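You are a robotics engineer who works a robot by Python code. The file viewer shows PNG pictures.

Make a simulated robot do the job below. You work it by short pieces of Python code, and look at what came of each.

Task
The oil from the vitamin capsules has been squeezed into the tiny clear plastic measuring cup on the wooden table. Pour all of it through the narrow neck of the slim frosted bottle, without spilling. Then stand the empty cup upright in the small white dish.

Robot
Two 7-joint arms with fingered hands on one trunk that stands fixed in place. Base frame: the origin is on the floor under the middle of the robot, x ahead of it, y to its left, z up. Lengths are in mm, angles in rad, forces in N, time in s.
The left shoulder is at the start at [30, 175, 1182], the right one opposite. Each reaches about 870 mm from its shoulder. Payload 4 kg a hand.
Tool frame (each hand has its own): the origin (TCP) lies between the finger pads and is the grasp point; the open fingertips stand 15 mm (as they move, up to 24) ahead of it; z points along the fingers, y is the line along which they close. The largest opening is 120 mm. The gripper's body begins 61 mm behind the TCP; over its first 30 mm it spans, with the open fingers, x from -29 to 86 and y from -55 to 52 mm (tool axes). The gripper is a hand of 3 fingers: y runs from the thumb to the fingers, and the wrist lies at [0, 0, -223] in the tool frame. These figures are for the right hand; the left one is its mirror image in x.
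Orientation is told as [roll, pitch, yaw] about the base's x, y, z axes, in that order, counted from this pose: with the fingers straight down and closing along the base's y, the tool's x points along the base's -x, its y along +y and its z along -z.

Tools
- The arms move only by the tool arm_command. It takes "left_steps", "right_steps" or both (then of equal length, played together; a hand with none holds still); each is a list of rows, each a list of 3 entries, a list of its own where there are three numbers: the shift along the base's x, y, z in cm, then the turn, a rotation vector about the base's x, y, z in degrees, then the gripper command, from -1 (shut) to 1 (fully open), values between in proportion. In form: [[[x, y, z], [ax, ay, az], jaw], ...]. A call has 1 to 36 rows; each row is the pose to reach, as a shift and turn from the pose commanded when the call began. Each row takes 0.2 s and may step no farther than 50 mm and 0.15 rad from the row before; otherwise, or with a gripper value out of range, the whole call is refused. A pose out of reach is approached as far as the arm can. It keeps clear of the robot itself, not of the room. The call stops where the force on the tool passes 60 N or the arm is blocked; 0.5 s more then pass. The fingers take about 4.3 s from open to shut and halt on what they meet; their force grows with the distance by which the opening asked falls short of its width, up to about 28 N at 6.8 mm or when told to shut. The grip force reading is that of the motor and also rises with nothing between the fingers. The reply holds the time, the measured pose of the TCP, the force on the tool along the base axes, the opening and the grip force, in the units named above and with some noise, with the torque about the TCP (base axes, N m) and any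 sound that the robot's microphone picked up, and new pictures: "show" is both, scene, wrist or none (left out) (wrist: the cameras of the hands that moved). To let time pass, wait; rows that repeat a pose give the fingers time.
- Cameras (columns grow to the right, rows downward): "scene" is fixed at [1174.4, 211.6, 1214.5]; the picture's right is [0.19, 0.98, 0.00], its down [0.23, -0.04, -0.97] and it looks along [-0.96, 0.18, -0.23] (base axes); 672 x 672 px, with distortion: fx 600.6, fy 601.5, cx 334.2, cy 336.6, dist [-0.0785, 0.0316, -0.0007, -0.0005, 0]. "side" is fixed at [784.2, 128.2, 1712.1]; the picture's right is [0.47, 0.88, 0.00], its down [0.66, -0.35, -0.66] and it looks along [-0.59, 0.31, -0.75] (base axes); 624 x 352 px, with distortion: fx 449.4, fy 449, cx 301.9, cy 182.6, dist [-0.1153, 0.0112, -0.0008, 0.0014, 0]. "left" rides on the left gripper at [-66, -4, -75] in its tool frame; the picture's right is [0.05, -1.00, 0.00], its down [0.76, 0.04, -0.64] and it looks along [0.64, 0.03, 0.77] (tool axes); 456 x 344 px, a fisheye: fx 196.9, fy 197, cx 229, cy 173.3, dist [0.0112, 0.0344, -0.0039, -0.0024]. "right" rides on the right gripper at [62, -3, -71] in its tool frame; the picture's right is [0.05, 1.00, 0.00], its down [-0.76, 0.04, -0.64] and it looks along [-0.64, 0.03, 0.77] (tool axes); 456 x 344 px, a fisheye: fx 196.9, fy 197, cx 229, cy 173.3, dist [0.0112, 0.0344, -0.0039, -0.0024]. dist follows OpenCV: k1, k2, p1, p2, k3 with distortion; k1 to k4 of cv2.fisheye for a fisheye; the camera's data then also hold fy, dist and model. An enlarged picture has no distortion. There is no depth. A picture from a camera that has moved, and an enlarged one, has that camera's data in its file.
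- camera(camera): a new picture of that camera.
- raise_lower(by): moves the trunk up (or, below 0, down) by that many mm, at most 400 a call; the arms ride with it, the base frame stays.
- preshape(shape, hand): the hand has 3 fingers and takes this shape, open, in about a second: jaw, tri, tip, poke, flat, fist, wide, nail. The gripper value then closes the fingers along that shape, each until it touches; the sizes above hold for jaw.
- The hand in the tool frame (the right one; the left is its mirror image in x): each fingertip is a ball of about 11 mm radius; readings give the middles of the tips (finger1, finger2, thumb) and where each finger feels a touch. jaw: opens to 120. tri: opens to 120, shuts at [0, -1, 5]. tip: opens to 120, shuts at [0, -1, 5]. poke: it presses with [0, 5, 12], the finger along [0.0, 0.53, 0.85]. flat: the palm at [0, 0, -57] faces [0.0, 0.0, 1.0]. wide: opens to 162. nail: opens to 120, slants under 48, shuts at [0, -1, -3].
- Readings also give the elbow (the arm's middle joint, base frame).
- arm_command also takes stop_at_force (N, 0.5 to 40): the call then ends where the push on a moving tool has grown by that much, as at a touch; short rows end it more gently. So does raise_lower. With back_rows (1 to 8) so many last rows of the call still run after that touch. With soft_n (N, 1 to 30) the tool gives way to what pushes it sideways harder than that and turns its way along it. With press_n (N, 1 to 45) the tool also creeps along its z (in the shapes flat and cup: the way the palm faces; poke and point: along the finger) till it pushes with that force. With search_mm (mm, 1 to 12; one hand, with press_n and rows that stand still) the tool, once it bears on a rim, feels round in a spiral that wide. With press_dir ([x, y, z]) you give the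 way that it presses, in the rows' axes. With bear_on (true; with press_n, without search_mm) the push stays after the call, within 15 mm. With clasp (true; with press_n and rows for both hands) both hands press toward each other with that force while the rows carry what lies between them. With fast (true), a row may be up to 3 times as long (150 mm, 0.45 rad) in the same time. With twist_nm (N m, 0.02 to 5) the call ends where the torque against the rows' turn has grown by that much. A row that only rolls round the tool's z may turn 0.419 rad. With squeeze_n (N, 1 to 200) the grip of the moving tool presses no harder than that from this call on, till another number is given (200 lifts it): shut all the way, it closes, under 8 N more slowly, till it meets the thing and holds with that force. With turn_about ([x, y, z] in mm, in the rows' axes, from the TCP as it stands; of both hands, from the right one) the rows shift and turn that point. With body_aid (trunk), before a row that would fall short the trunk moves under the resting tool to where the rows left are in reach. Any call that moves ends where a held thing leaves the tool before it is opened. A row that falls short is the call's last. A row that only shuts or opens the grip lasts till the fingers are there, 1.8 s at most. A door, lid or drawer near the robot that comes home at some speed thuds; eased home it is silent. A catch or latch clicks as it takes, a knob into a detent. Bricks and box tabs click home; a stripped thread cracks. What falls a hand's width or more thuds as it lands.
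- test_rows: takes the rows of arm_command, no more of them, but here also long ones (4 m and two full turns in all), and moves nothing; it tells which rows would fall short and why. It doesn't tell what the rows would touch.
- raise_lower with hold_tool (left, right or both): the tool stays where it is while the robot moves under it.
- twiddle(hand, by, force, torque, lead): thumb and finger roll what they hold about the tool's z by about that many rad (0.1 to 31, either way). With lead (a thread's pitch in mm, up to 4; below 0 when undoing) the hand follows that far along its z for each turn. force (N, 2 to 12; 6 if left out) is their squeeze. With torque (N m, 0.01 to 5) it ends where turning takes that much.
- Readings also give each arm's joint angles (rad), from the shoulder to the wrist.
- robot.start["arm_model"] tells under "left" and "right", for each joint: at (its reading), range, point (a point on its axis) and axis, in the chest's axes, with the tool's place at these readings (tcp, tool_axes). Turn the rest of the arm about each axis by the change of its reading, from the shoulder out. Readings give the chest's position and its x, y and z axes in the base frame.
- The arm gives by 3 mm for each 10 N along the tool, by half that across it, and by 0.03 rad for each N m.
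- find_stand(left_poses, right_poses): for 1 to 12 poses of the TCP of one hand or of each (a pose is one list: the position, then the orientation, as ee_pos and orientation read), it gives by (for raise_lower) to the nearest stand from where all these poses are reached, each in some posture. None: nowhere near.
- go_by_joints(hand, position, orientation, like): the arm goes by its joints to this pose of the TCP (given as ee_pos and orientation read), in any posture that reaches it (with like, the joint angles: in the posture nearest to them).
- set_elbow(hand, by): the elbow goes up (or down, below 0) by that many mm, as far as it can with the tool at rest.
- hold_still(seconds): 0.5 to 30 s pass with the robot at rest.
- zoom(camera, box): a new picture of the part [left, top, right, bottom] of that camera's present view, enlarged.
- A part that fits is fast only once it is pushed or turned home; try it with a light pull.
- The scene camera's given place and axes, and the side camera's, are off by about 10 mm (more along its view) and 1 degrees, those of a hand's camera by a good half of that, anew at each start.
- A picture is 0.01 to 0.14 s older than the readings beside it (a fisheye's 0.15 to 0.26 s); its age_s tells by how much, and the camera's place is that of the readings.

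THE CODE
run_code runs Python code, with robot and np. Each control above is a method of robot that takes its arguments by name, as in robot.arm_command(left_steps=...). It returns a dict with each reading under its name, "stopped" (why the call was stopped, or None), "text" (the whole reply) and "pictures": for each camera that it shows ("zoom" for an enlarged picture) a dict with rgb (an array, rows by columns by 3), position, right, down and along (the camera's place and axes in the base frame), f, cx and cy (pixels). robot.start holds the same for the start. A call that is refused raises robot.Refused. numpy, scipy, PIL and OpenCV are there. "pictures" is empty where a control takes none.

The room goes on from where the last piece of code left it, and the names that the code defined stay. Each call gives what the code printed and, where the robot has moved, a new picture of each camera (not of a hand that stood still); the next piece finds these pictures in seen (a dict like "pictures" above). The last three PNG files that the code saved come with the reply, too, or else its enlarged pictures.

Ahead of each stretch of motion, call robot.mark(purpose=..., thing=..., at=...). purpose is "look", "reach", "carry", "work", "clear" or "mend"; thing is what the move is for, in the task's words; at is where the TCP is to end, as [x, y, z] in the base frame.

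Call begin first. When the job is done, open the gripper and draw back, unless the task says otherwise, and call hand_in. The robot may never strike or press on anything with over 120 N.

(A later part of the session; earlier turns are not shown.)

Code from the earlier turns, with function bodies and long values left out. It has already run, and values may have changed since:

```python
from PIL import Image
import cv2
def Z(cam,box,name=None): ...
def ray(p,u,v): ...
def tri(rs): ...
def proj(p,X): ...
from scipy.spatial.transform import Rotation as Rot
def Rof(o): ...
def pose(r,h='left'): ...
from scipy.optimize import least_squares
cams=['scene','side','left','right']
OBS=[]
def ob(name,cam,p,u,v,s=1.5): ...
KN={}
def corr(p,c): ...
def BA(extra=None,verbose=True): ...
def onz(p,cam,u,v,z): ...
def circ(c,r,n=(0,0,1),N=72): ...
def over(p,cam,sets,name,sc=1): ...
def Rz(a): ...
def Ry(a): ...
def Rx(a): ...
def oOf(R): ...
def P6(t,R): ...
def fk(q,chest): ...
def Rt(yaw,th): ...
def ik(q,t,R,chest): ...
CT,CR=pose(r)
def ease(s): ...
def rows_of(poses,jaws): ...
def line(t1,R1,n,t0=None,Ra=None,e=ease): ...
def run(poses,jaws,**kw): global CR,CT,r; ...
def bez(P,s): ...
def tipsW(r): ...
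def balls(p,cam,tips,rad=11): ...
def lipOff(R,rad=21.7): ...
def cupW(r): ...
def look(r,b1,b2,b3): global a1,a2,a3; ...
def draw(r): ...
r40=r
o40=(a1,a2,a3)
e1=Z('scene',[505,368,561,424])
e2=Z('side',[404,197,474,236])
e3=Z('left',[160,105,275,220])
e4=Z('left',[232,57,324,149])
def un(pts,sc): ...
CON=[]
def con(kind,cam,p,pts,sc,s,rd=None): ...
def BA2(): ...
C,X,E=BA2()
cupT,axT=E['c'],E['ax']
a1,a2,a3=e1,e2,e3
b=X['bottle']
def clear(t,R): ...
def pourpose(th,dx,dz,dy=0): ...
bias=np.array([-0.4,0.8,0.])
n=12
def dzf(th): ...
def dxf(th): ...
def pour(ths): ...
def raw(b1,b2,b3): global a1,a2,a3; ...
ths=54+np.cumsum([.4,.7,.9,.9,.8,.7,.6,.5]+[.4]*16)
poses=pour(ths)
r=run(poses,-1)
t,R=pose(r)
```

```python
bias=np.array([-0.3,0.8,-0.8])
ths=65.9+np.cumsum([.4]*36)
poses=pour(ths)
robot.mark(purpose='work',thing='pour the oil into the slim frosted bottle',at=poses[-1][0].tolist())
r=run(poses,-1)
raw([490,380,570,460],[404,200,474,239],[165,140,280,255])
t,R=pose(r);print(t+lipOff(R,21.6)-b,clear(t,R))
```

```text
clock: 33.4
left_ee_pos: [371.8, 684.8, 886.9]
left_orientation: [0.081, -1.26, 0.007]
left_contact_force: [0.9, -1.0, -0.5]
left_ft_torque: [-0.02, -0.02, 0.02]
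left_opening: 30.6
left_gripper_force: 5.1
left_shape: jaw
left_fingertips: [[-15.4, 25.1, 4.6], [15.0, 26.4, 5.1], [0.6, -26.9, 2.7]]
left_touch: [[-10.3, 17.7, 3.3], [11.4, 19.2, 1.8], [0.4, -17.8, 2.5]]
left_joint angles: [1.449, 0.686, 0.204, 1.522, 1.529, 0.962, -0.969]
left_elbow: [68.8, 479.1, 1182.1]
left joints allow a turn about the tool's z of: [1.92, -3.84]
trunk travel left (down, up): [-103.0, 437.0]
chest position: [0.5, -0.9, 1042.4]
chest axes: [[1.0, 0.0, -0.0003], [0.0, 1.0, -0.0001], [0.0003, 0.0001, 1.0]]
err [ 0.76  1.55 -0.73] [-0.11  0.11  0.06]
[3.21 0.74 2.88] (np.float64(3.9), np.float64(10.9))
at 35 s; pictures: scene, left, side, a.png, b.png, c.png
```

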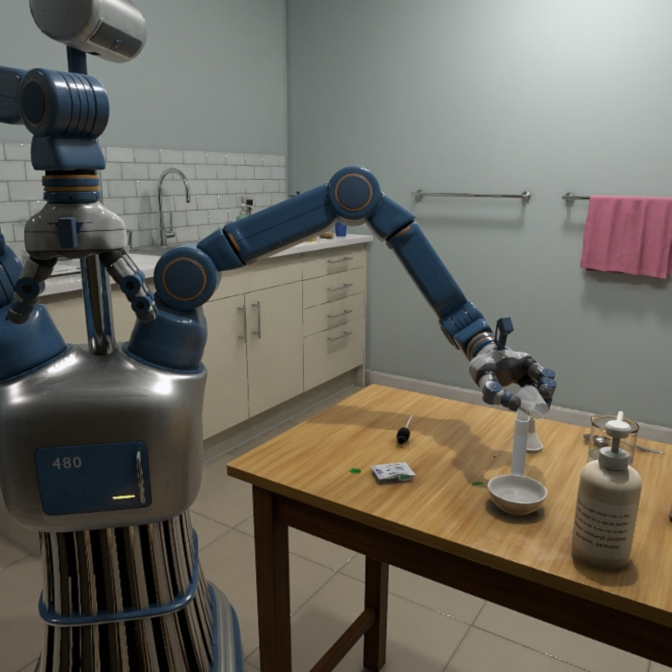

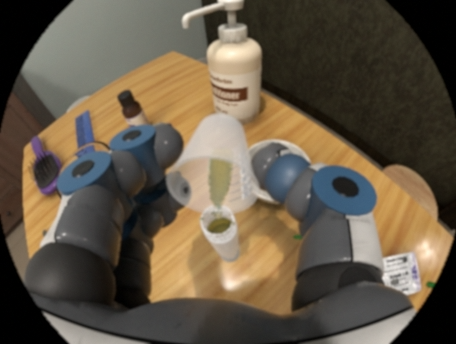

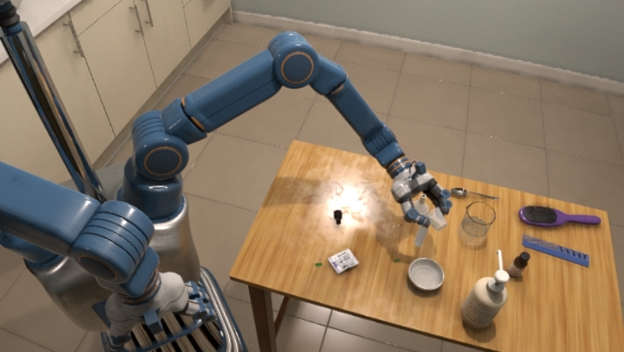

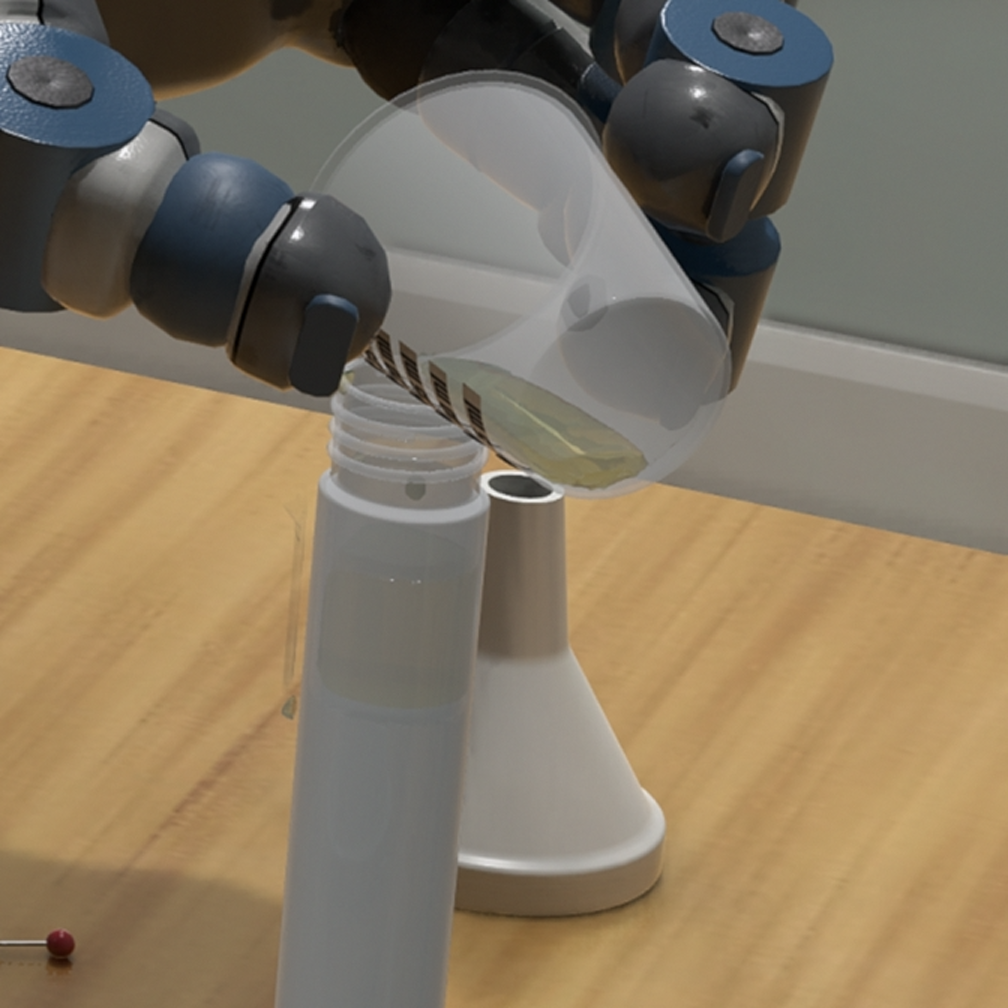

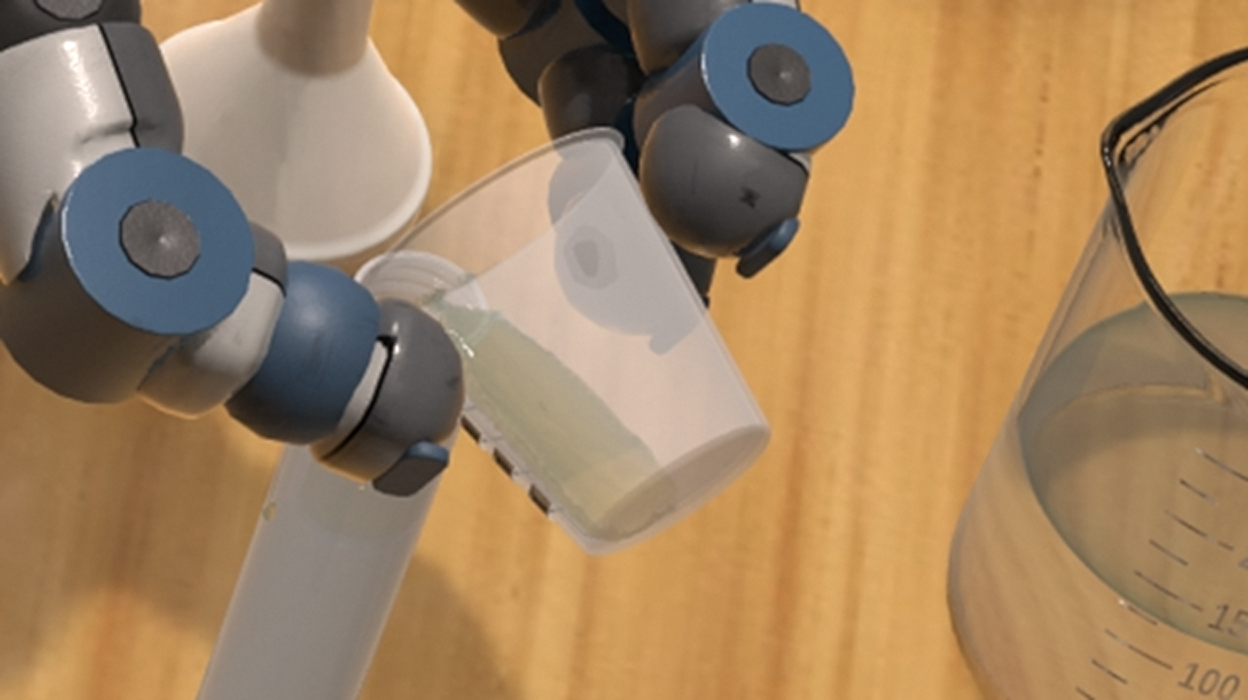

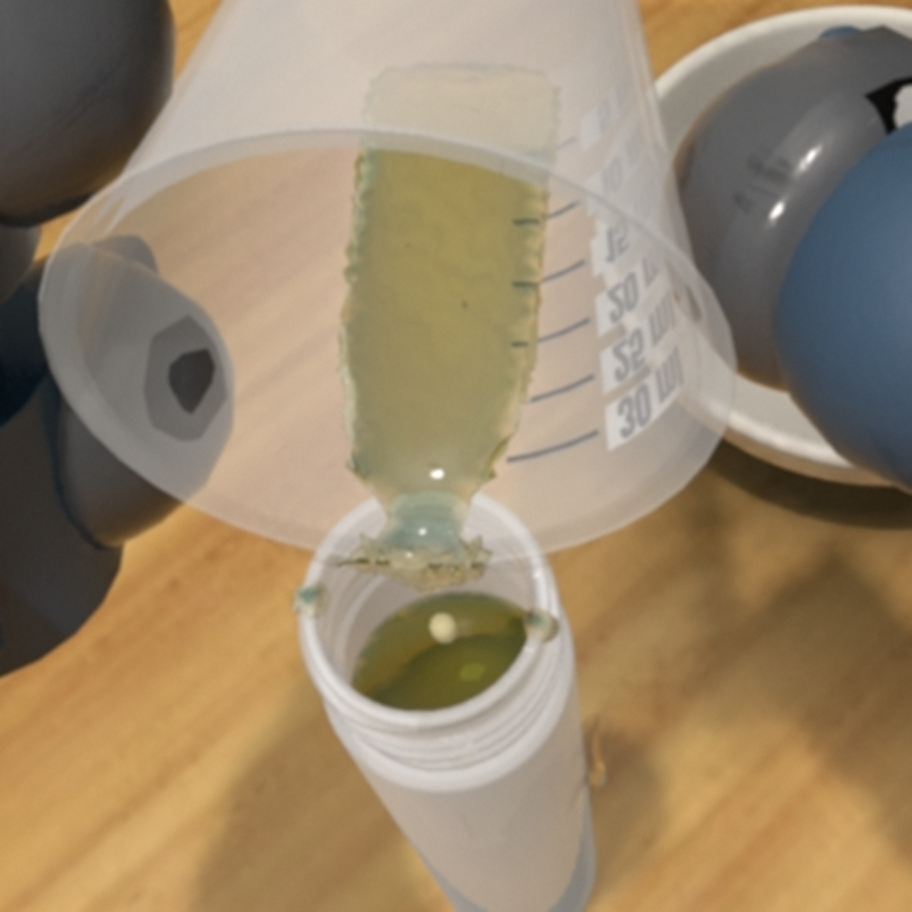

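```python
def dzf(th): return np.interp(th,[80.3,81.5,95,120],[2.8,1.0,1.0,1.2])
def dxf(th): return np.interp(th,[80.3,81.5,100,120],[2.2,1.3,1.3,0.8])
ths=80.3+np.cumsum([.3]*20+[.35,.4,.45,.5,.55,.6,.7,.8,.9,1,1,1,1,1,1,1])
poses=pour(ths);print(ths[-1])
robot.mark(purpose='work',thing='pour the oil into the slim frosted bottle',at=poses[-1][0].tolist())
r=run(poses,-1)
raw([465,380,575,490],[380,200,480,256],[165,140,295,270])
t,R=pose(r);print(t+lipOff(R,21.6)-b,clear(t,R))
```

```text
98.55
clock: 43.4
left_ee_pos: [362.9, 684.6, 887.2]
left_orientation: [-2.584, -1.562, 2.672]
left_contact_force: [0.8, 0.6, 0.2]
left_ft_torque: [0.0, 0.01, -0.01]
left_opening: 30.5
left_gripper_force: 5.1
left_shape: jaw
left_fingertips: [[-15.4, 25.1, 4.6], [15.9, 26.3, 4.6], [0.6, -26.9, 2.7]]
left_touch: [[-10.2, 18.2, 3.0], [12.9, 19.5, 3.1], [1.1, -18.2, 1.8]]
left_joint angles: [1.548, 0.855, 0.3, 1.459, 1.641, 1.223, -1.117]
left_elbow: [45.6, 496.9, 1130.3]
left joints allow a turn about the tool's z of: [1.92, -4.014]
trunk travel left (down, up): [-103.0, 437.0]
chest position: [0.5, -0.9, 1042.4]
chest axes: [[1.0, 0.0, -0.0003], [0.0, 1.0, -0.0001], [0.0003, 0.0001, 1.0]]
err [ 0.04  1.32 -0.93] [-0.23  0.1   0.04]
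[1.6  0.51 0.91] (np.float64(2.6), np.float64(9.0))
at 44 s; pictures: scene, left, side, a.png, b.png, c.png
```

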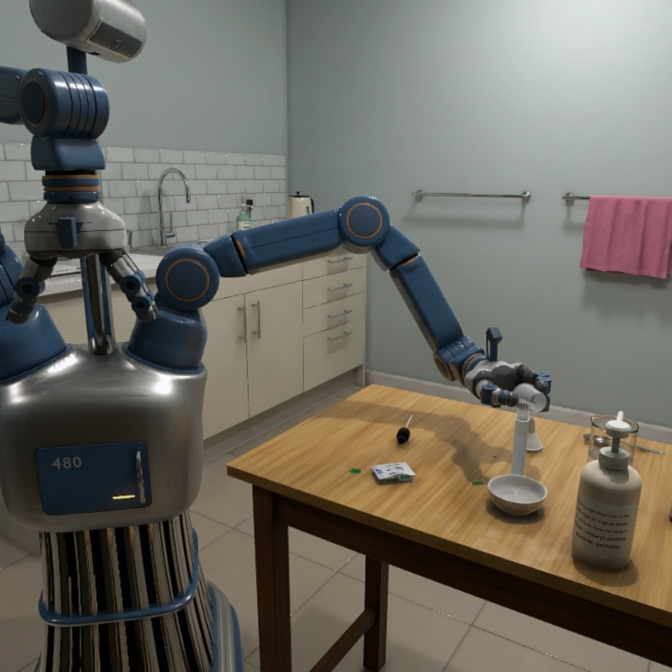

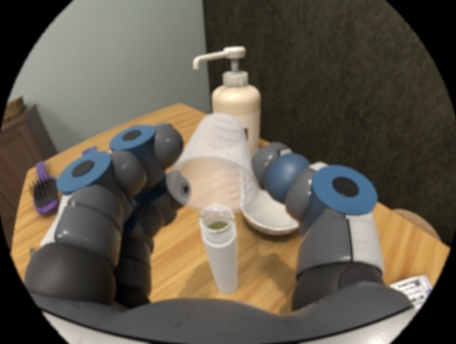

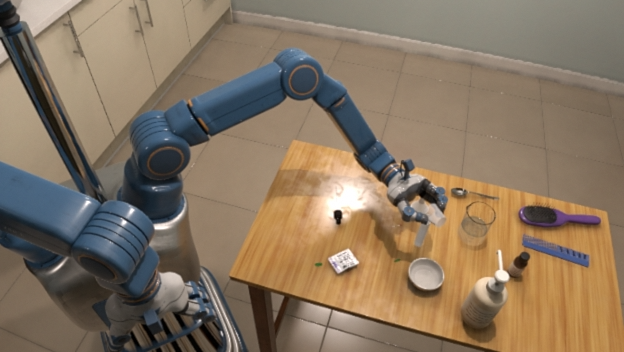

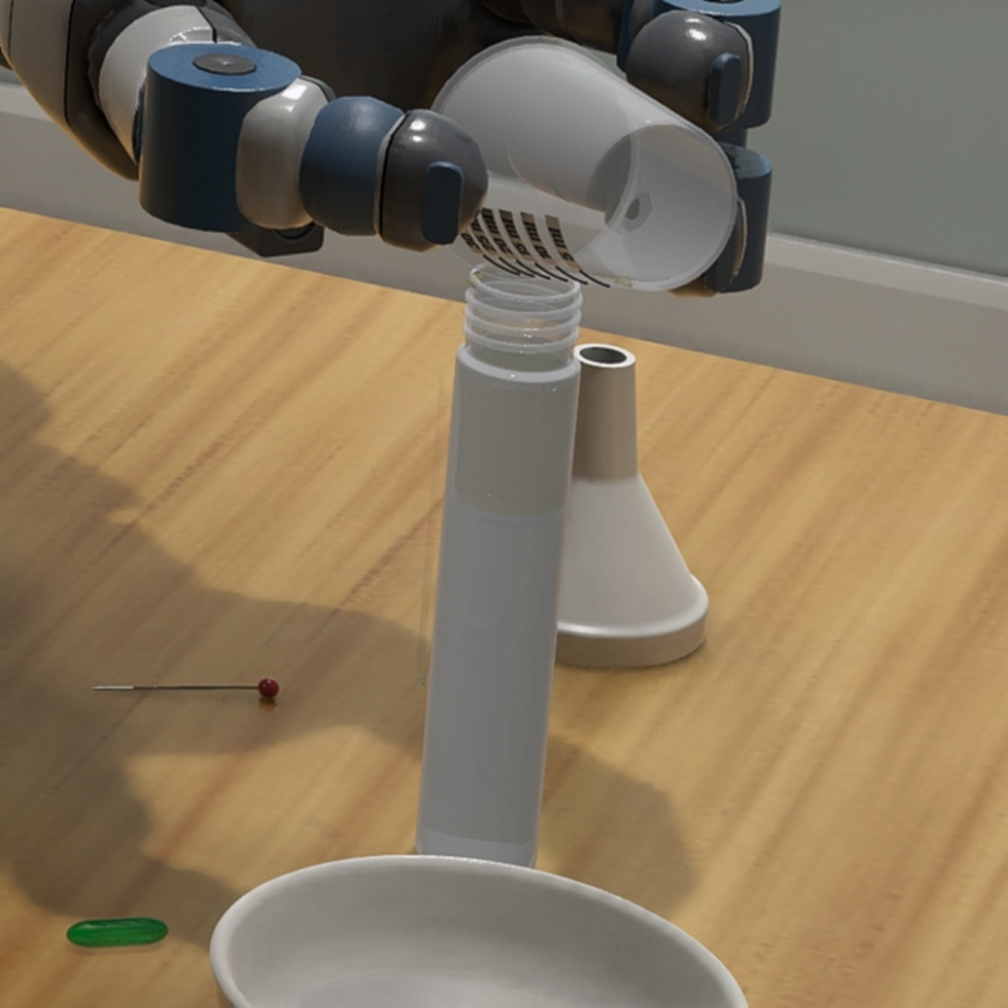

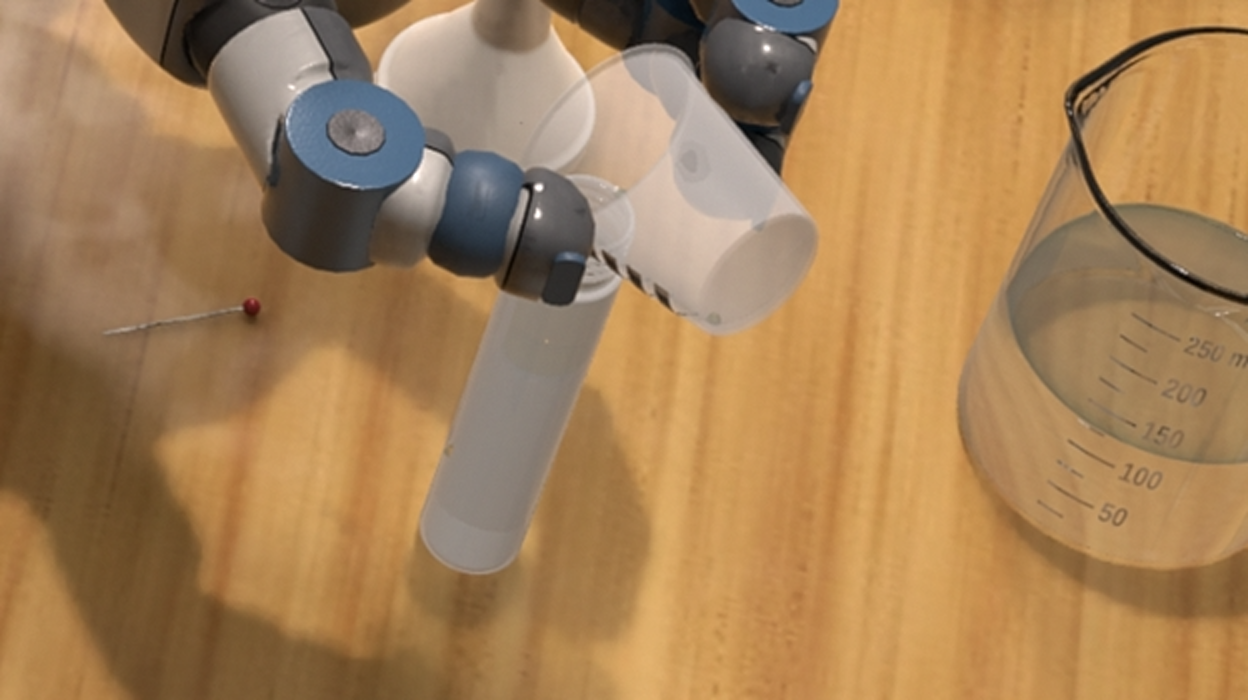

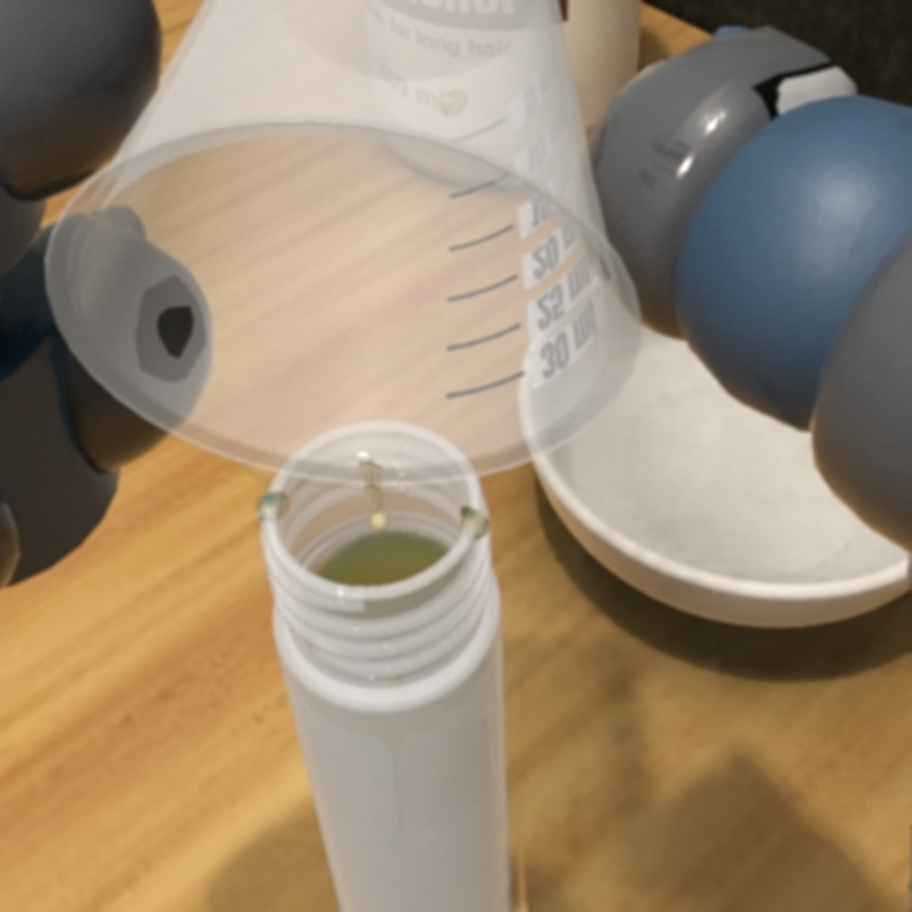

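```python
ths=[98.55+(111-98.55)*ease((i+1)/10) for i in range(10)]
poses=pour(ths)
robot.mark(purpose='work',thing='pour the oil into the slim frosted bottle',at=poses[-1][0].tolist())
r=run(poses,-1)
r=robot.hold_still(seconds=2.5)
raw([490,375,570,455],[380,200,480,256],[165,110,295,260])
t,R=pose(r);print(t+lipOff(R,21.6)-b,clear(t,R))
```

```text
clock: 46.7
left_ee_pos: [357.9, 683.3, 889.0]
left_orientation: [-3.066, -1.342, -3.13]
left_contact_force: [0.4, -0.5, 0.5]
left_ft_torque: [0.04, 0.02, -0.01]
left_opening: 30.5
left_gripper_force: 4.7
left_shape: jaw
left_fingertips: [[-15.4, 25.1, 4.6], [15.6, 24.9, 5.2], [0.6, -26.9, 2.7]]
left_touch: [[-10.0, 18.1, 3.2], [11.1, 18.8, 2.5], [1.5, -18.1, 1.3]]
left_joint angles: [1.581, 0.993, 0.363, 1.37, 1.669, 1.395, -1.166]
left_elbow: [42.5, 505.8, 1084.8]
left joints allow a turn about the tool's z of: [1.745, -4.014]
trunk travel left (down, up): [-103.0, 437.0]
chest position: [0.5, -0.9, 1042.4]
chest axes: [[1.0, 0.0, -0.0002], [0.0, 1.0, -0.0001], [0.0002, 0.0001, 1.0]]
err [ 0.53 -0.    0.6 ] [ 0.15 -0.11  0.01]
[ 1.85 -0.8   2.33] (np.float64(3.8), np.float64(8.3))
at 51 s; pictures: scene, left, side, a.png, b.png, c.png
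```

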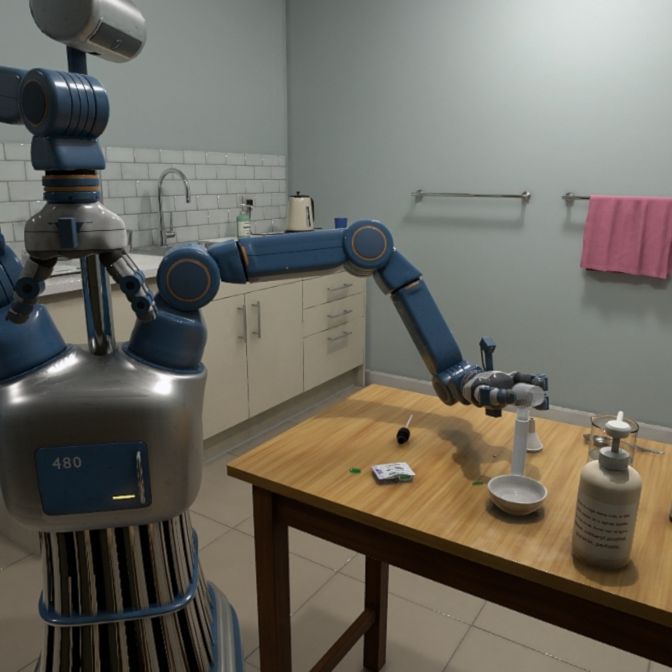

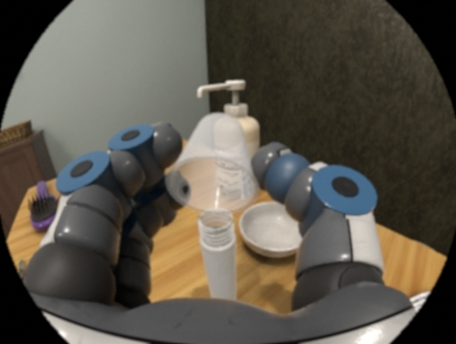

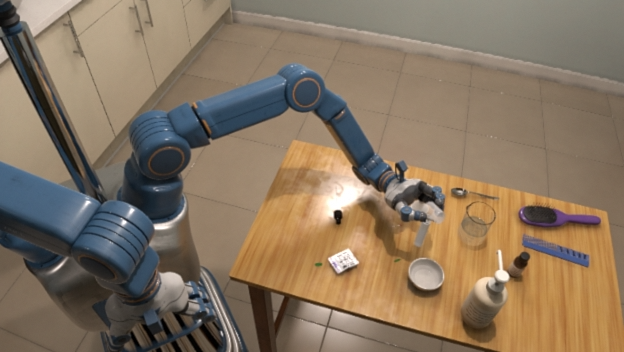

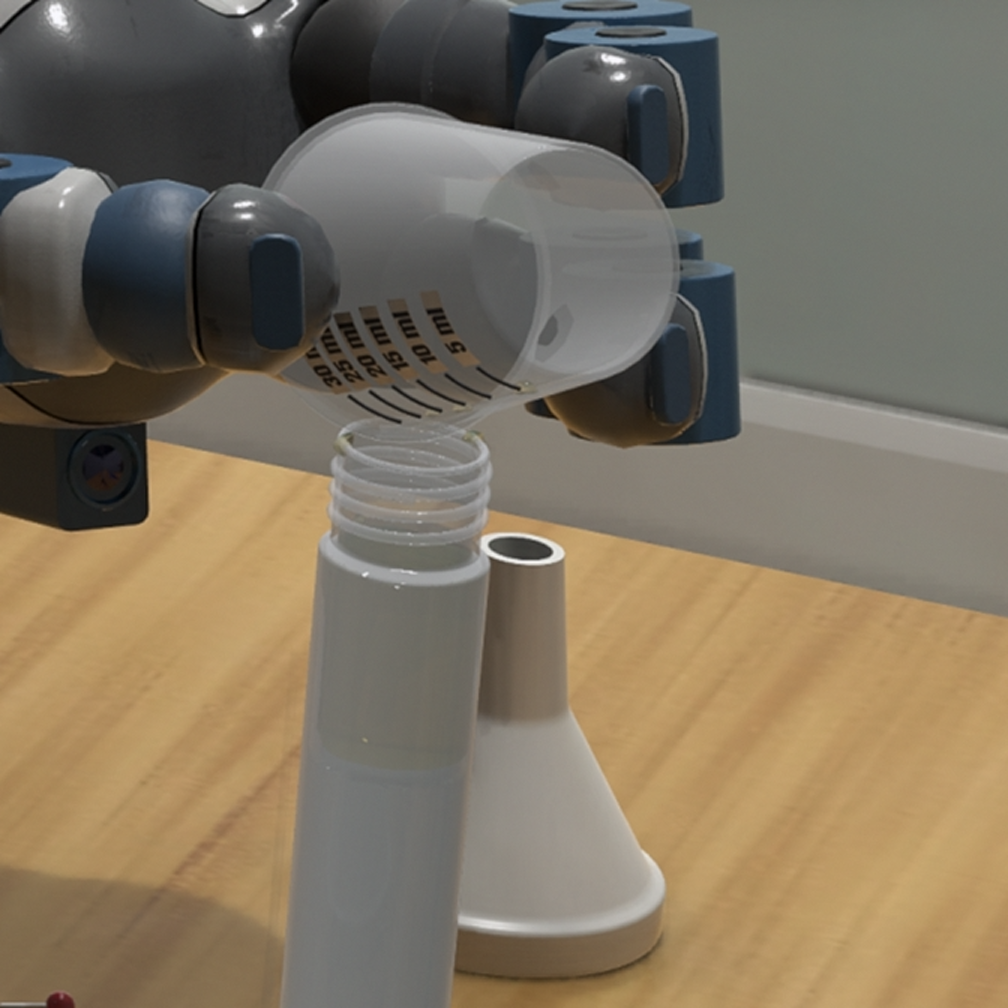

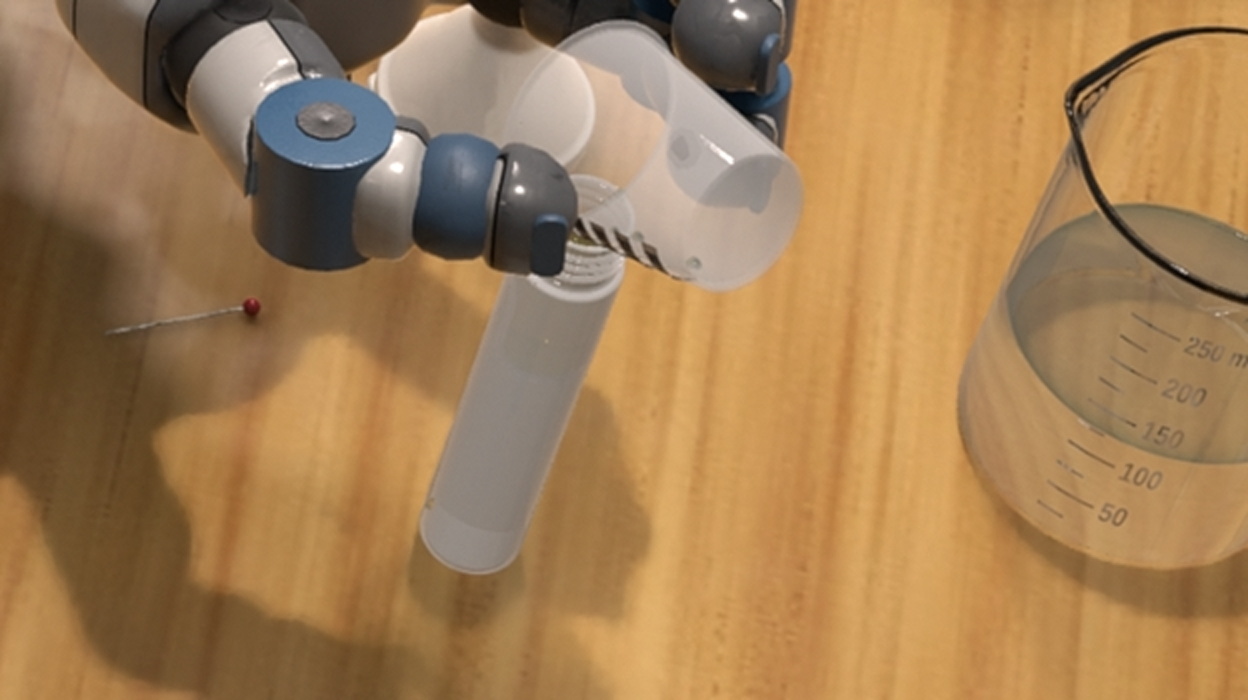

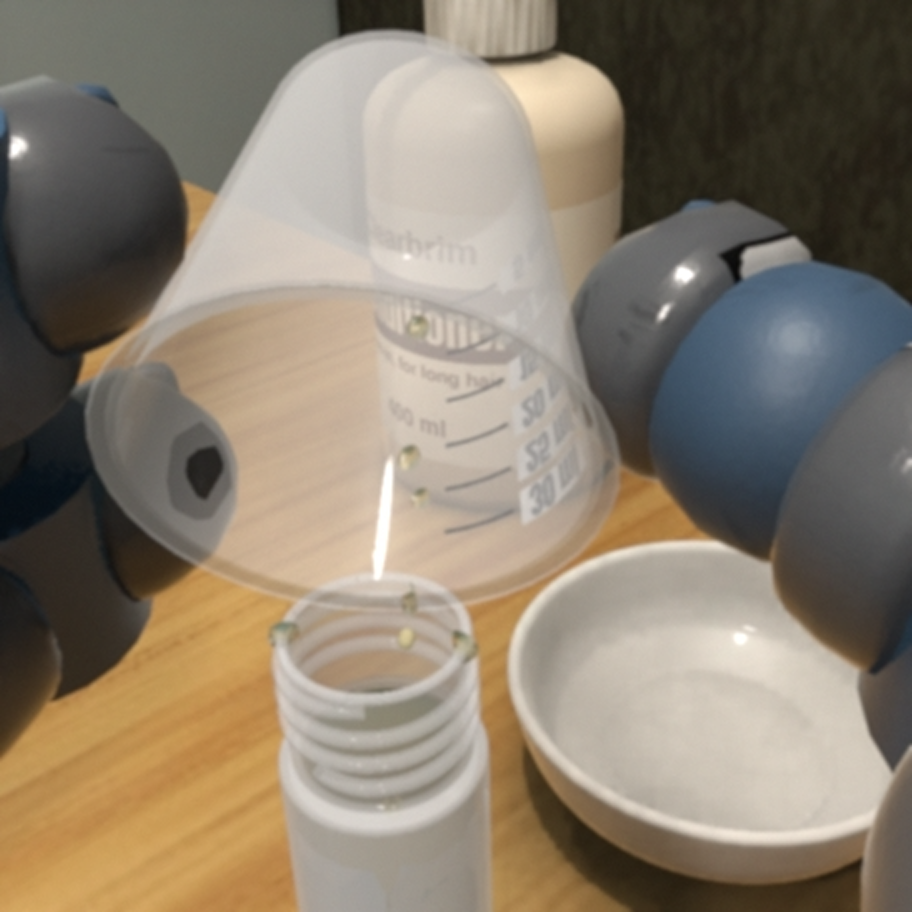

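```python
r=robot.hold_still(seconds=4)
raw([490,375,570,455],[380,200,480,256],[165,110,295,260])
```

```text
at 55 s; pictures: scene, side, a.png, b.png, c.png
```

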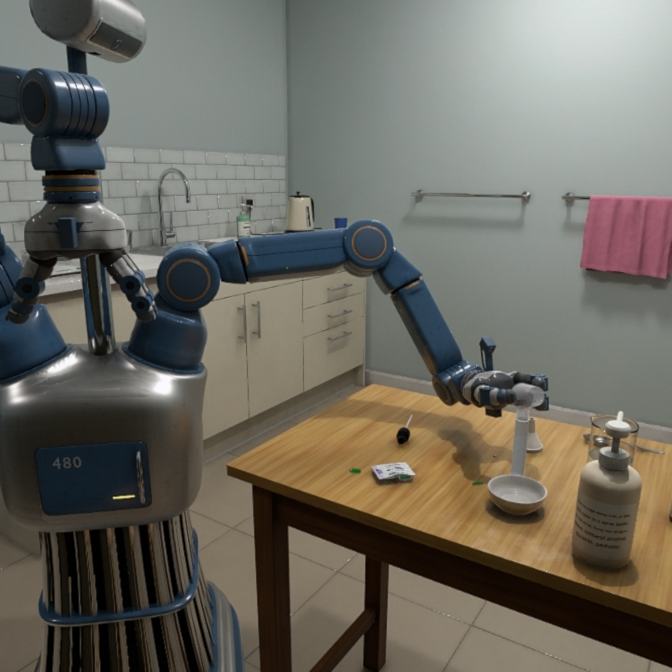

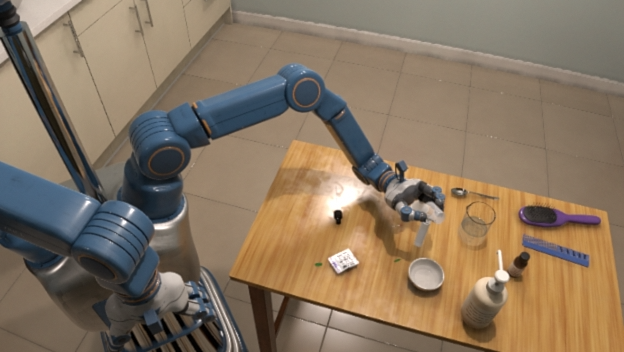

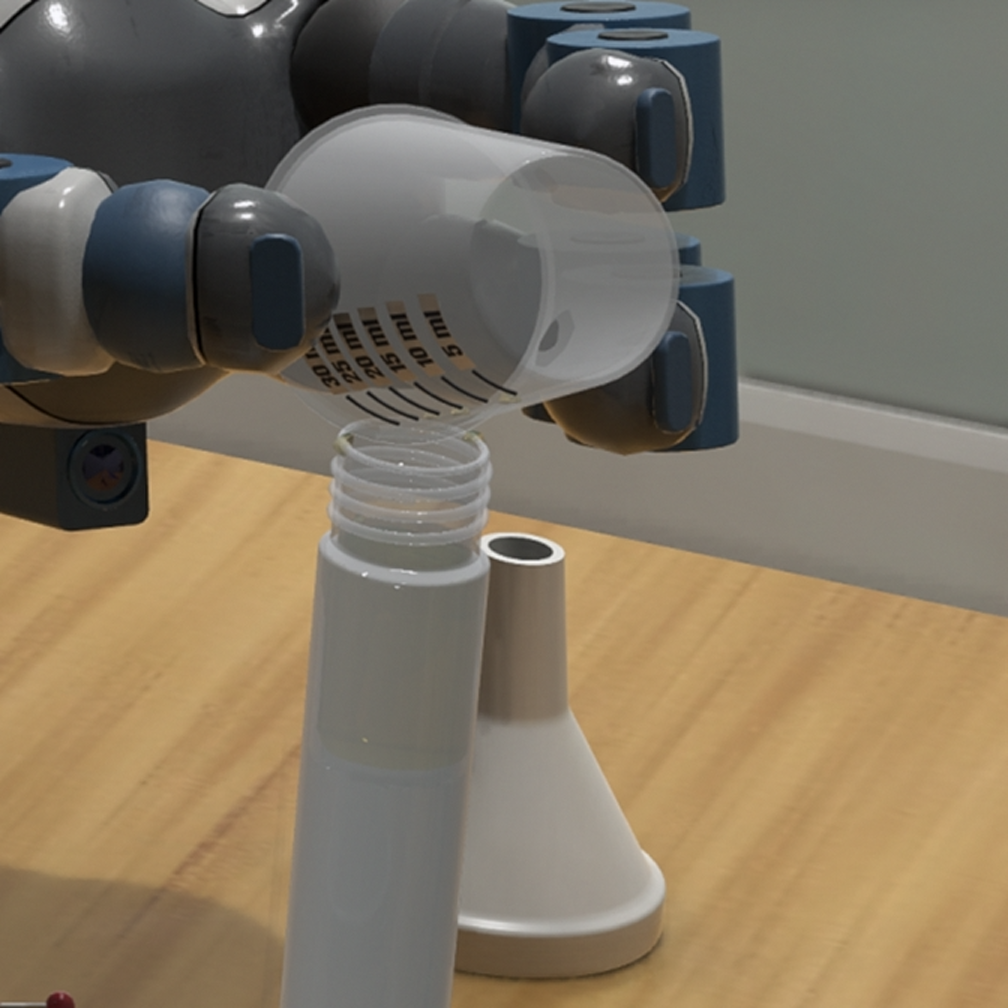

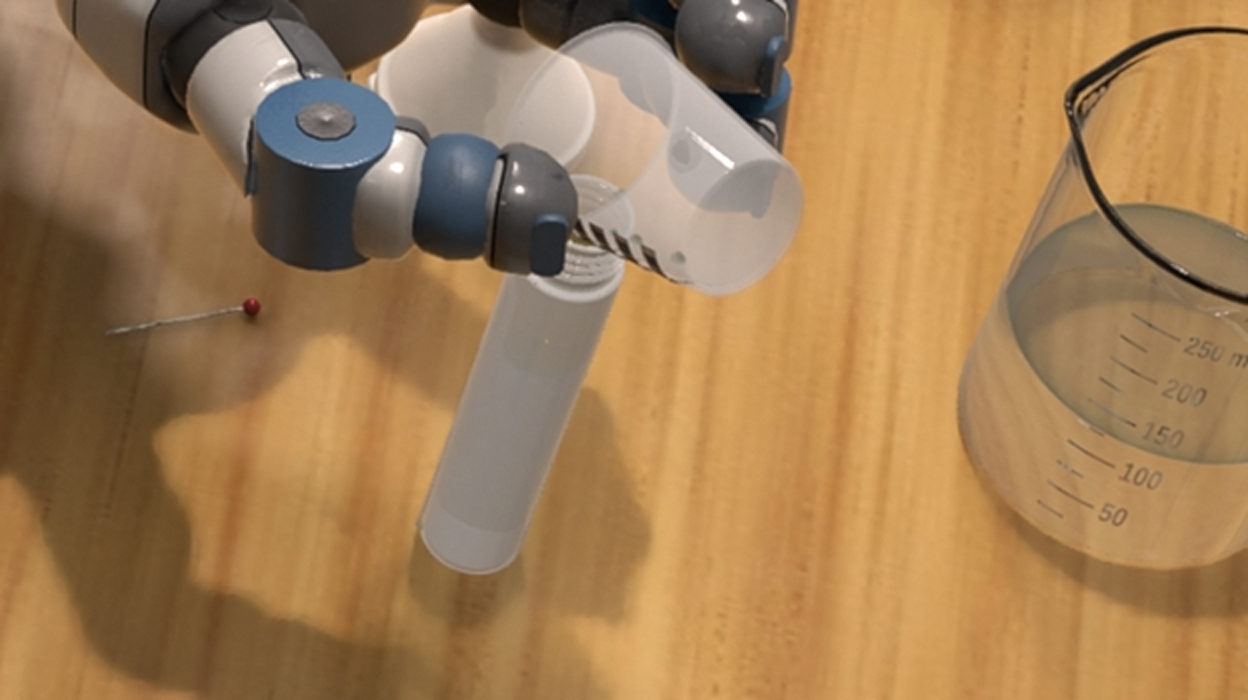

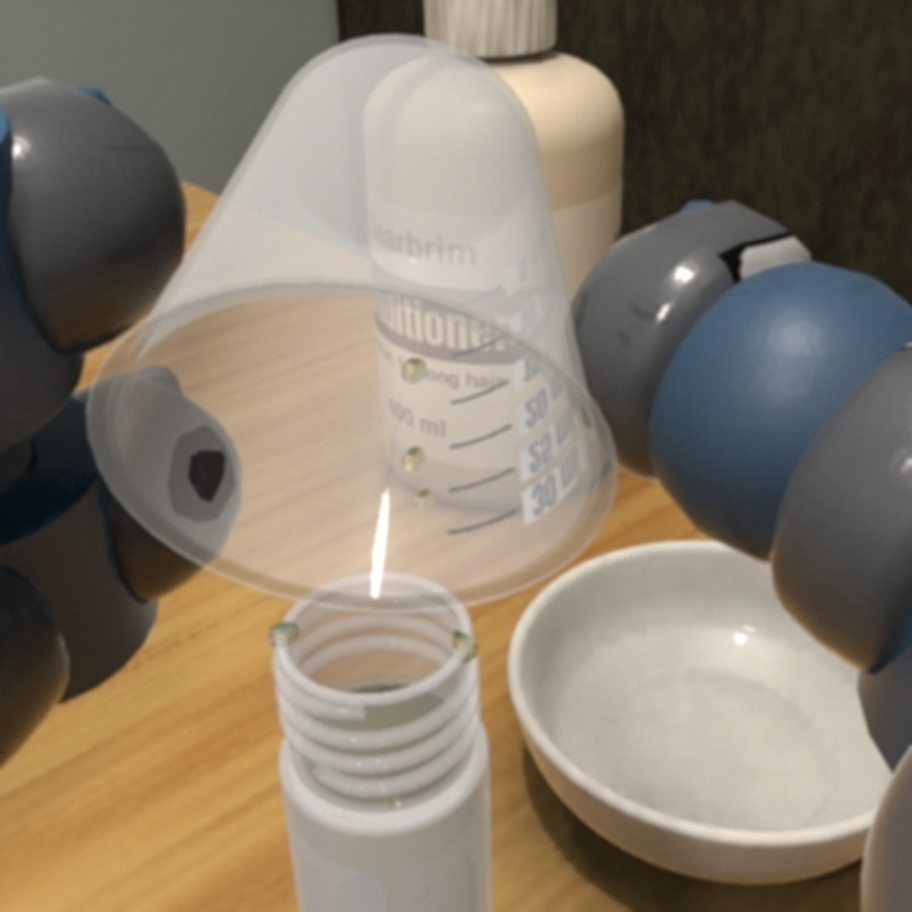

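```python
def upright(R):
    n=R@axT;v=np.cross(n,[0,0,1.]);return Rot.from_rotvec(v/np.linalg.norm(v)*np.arcsin(np.linalg.norm(v))).as_matrix()@R
d=X['dish'];Rd=upright(Rt(-50,0))
t1=np.array([d[0],d[1],756+43+38])-Rd@cupT
n=30;poses=[]
for i in range(n):
    u=(i+1)/n;s=ease(u)
    R_=Rt(-50*ease(np.clip((u-.3)/.65,0,1)),111-(112.3)*ease(np.clip(u/.88,0,1)))
    poses.append((bez([CT,CT+[12,0,65],t1+[-5,3,135],t1],s),R_))
poses[-1]=(t1,Rd)
H=np.array([[x,y,z] for x in(-30,0,30) for y in(-55,-25,0,25,55) for z in(-100,-60,-30,0,15)]+[[55,y,z] for y in(-20,20) for z in(-60,-100)]+[[-90,0,-60],[-90,0,-90]],float)
H=np.vstack([H,circ(cupT-43*axT,14.5,axT,12)])
def dcyl(P,c,rad,top):
    dr=np.maximum(np.hypot(P[:,0]-c[0],P[:,1]-c[1])-rad,0);return np.hypot(dr,np.maximum(P[:,2]-top,0)).min().round()
pr=CR
for t_,R_ in poses:
    P=H@R_.T+t_
    print(t_,clear(t_,R_),dcyl(P,b,11,863),dcyl(P,(574,699),40,950),dcyl(P,(402,829),40,850),round(Rot.from_matrix(R_@pr.T).magnitude(),3),np.linalg.norm(t_-223*R_[:,2]-[30,174,1042]).round());pr=R_
print(robot.test_rows(left_steps=rows_of(poses+[(t1-[0,0,40],Rd)],[-1]*36))['text'])
```

```text
[357.49 683.3  889.03] (np.float64(4.0), np.float64(8.7)) 0.0 138.0 55.0 0.008 541.0
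[357.86 683.28 890.86] (np.float64(5.7), np.float64(9.7)) 0.0 138.0 56.0 0.024 538.0
[358.52 683.19 893.73] (np.float64(8.4), np.float64(11.5)) 1.0 137.0 56.0 0.038 534.0
[359.55 682.97 897.48] (np.float64(12.0), np.float64(14.0)) 5.0 137.0 58.0 0.051 529.0
[361.02 682.55 901.92] (np.float64(16.4), np.float64(17.2)) 9.0 135.0 59.0 0.063 523.0
[363.01 681.85 906.83] (np.float64(21.3), np.float64(21.1)) 14.0 134.0 62.0 0.073 517.0
[365.58 680.81 911.99] (np.float64(26.7), np.float64(25.4)) 19.0 132.0 65.0 0.083 512.0
[368.78 679.38 917.15] (np.float64(32.2), np.float64(30.0)) 23.0 129.0 68.0 0.091 507.0
[372.62 677.53 922.07] (np.float64(37.8), np.float64(34.6)) 28.0 125.0 72.0 0.097 504.0
[377.08 675.26 926.51] (np.float64(43.4), np.float64(39.2)) 32.0 120.0 76.0 0.103 505.0
[382.12 672.59 930.24] (np.float64(48.7), np.float64(43.6)) 37.0 116.0 80.0 0.108 509.0
[387.64 669.55 933.04] (np.float64(53.6), np.float64(47.7)) 41.0 111.0 84.0 0.113 517.0
[393.55 666.21 934.71] (np.float64(57.7), np.float64(51.4)) 44.0 107.0 87.0 0.118 528.0
[399.71 662.66 935.09] (np.float64(60.8), np.float64(54.6)) 48.0 98.0 90.0 0.121 541.0
[405.97 658.98 934.06] (np.float64(63.3), np.float64(57.5)) 50.0 88.0 92.0 0.123 554.0
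[412.17 655.28 931.52] (np.float64(65.1), np.float64(59.9)) 52.0 78.0 94.0 0.123 567.0
[418.18 651.66 927.47] (np.float64(66.4), np.float64(61.9)) 53.0 68.0 96.0 0.122 578.0
[423.83 648.22 921.93] (np.float64(67.2), np.float64(63.6)) 54.0 60.0 97.0 0.119 588.0
[429.02 645.04 914.99] (np.float64(67.7), np.float64(65.2)) 54.0 54.0 98.0 0.115 595.0
[433.64 642.18 906.82] (np.float64(68.1), np.float64(66.7)) 54.0 49.0 99.0 0.109 600.0
[437.62 639.7  897.65] (np.float64(68.4), np.float64(68.4)) 55.0 45.0 100.0 0.101 603.0
[440.94 637.63 887.75] (np.float64(68.5), np.float64(70.4)) 55.0 43.0 101.0 0.091 604.0
[443.6  635.97 877.46] (np.float64(68.5), np.float64(72.6)) 55.0 42.0 103.0 0.08 604.0
[445.63 634.7  867.19] (np.float64(68.8), np.float64(75.0)) 55.0 41.0 106.0 0.067 603.0
[447.11 633.78 857.34] (np.float64(69.6), np.float64(75.9)) 56.0 41.0 108.0 0.053 601.0
[448.1  633.16 848.37] (np.float64(70.9), np.float64(76.0)) 56.0 42.0 111.0 0.038 600.0
[448.73 632.77 840.71] (np.float64(71.4), np.float64(76.8)) 56.0 42.0 112.0 0.025 599.0
[449.09 632.55 834.8 ] (np.float64(72.0), np.float64(77.8)) 56.0 42.0 113.0 0.013 598.0
[449.26 632.44 831.03] (np.float64(72.6), np.float64(78.8)) 56.0 42.0 114.0 0.002 598.0
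[449.31 632.41 829.71] (np.float64(72.8), np.float64(79.2)) 54.0 42.0 114.0 0.007 597.0
every row is in reach
left fingertips at the last pose, as now bent (base frame): [[478.0, 638.0, 784.0], [459.0, 662.0, 789.0], [428.0, 616.0, 784.0]]
at 55 s; pictures: scene, side
```

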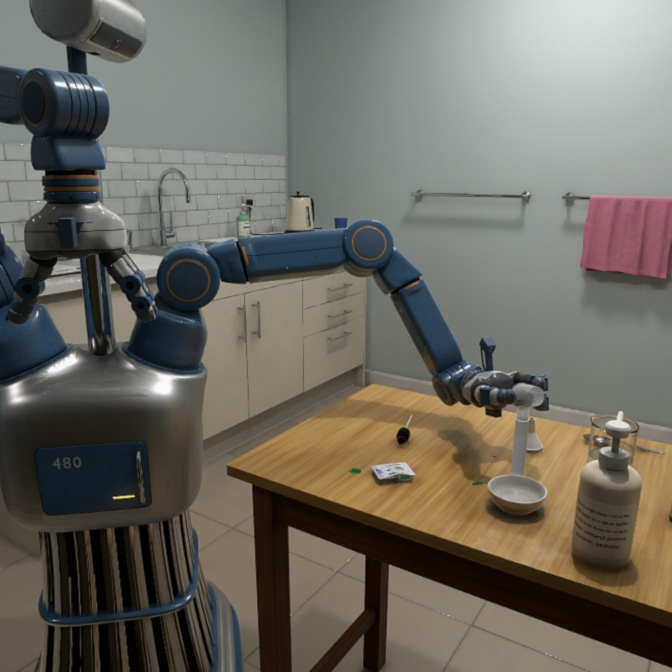

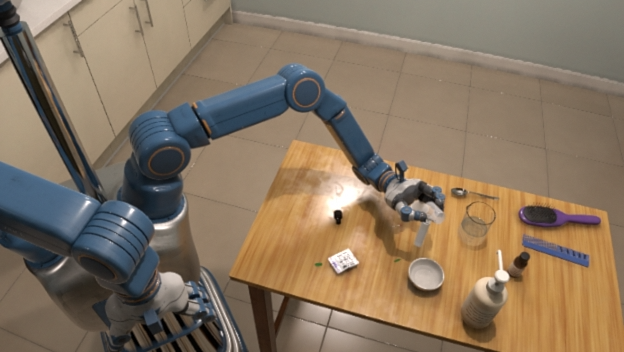

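```python
robot.mark(purpose='carry',thing='empty cup to the small white dish',at=(t1-[0,0,38]).tolist())
r=run(poses,-1)
a1=Z('scene',[470,425,570,525]);a2=Z('side',[366,232,486,300]);a3=Z('left',[135,55,315,235])
cc,nn=cupW(r);print(cc,nn)
for p,cam,nm,sc in ((a1,'scene','a.png',1.5),(a2,'side','b.png',2),(a3,'left','c.png',2)):
    over(p,cam,[circ(cc,21.7,nn,N=40),circ(cc-43*nn,14.5,nn,N=30),circ(d,42.6),circ([d[0],d[1],756],23)],nm,sc)
```

```text
clock: 60.9
left_ee_pos: [449.3, 633.5, 829.6]
left_orientation: [0.091, 0.157, -0.874]
left_contact_force: [0.4, -0.8, 0.9]
left_ft_torque: [0.01, -0.03, 0.0]
left_opening: 30.4
left_gripper_force: 5.0
left_shape: jaw
left_fingertips: [[-15.7, 25.1, 4.8], [14.5, 26.1, 5.0], [0.6, -26.9, 2.7]]
left_touch: [[-9.6, 18.1, 3.5], [11.5, 18.8, 2.1], [0.8, -17.2, 1.1]]
left_joint angles: [0.555, 0.874, -0.405, 0.986, -0.105, 0.967, -0.026]
left_elbow: [258.7, 389.1, 1163.8]
left joints allow a turn about the tool's z of: [3.316, -3.491]
trunk travel left (down, up): [-103.0, 437.0]
chest position: [0.5, -0.9, 1042.4]
chest axes: [[1.0, 0.0, -0.0003], [0.0, 1.0, -0.0001], [0.0003, 0.0001, 1.0]]
err [-0.01  1.09 -0.11] [-0.01  0.06 -0.11]
[448.84 634.84 836.89] [0. 0. 1.]
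at 61 s; pictures: scene, left, side, a.png, b.png, c.png
```

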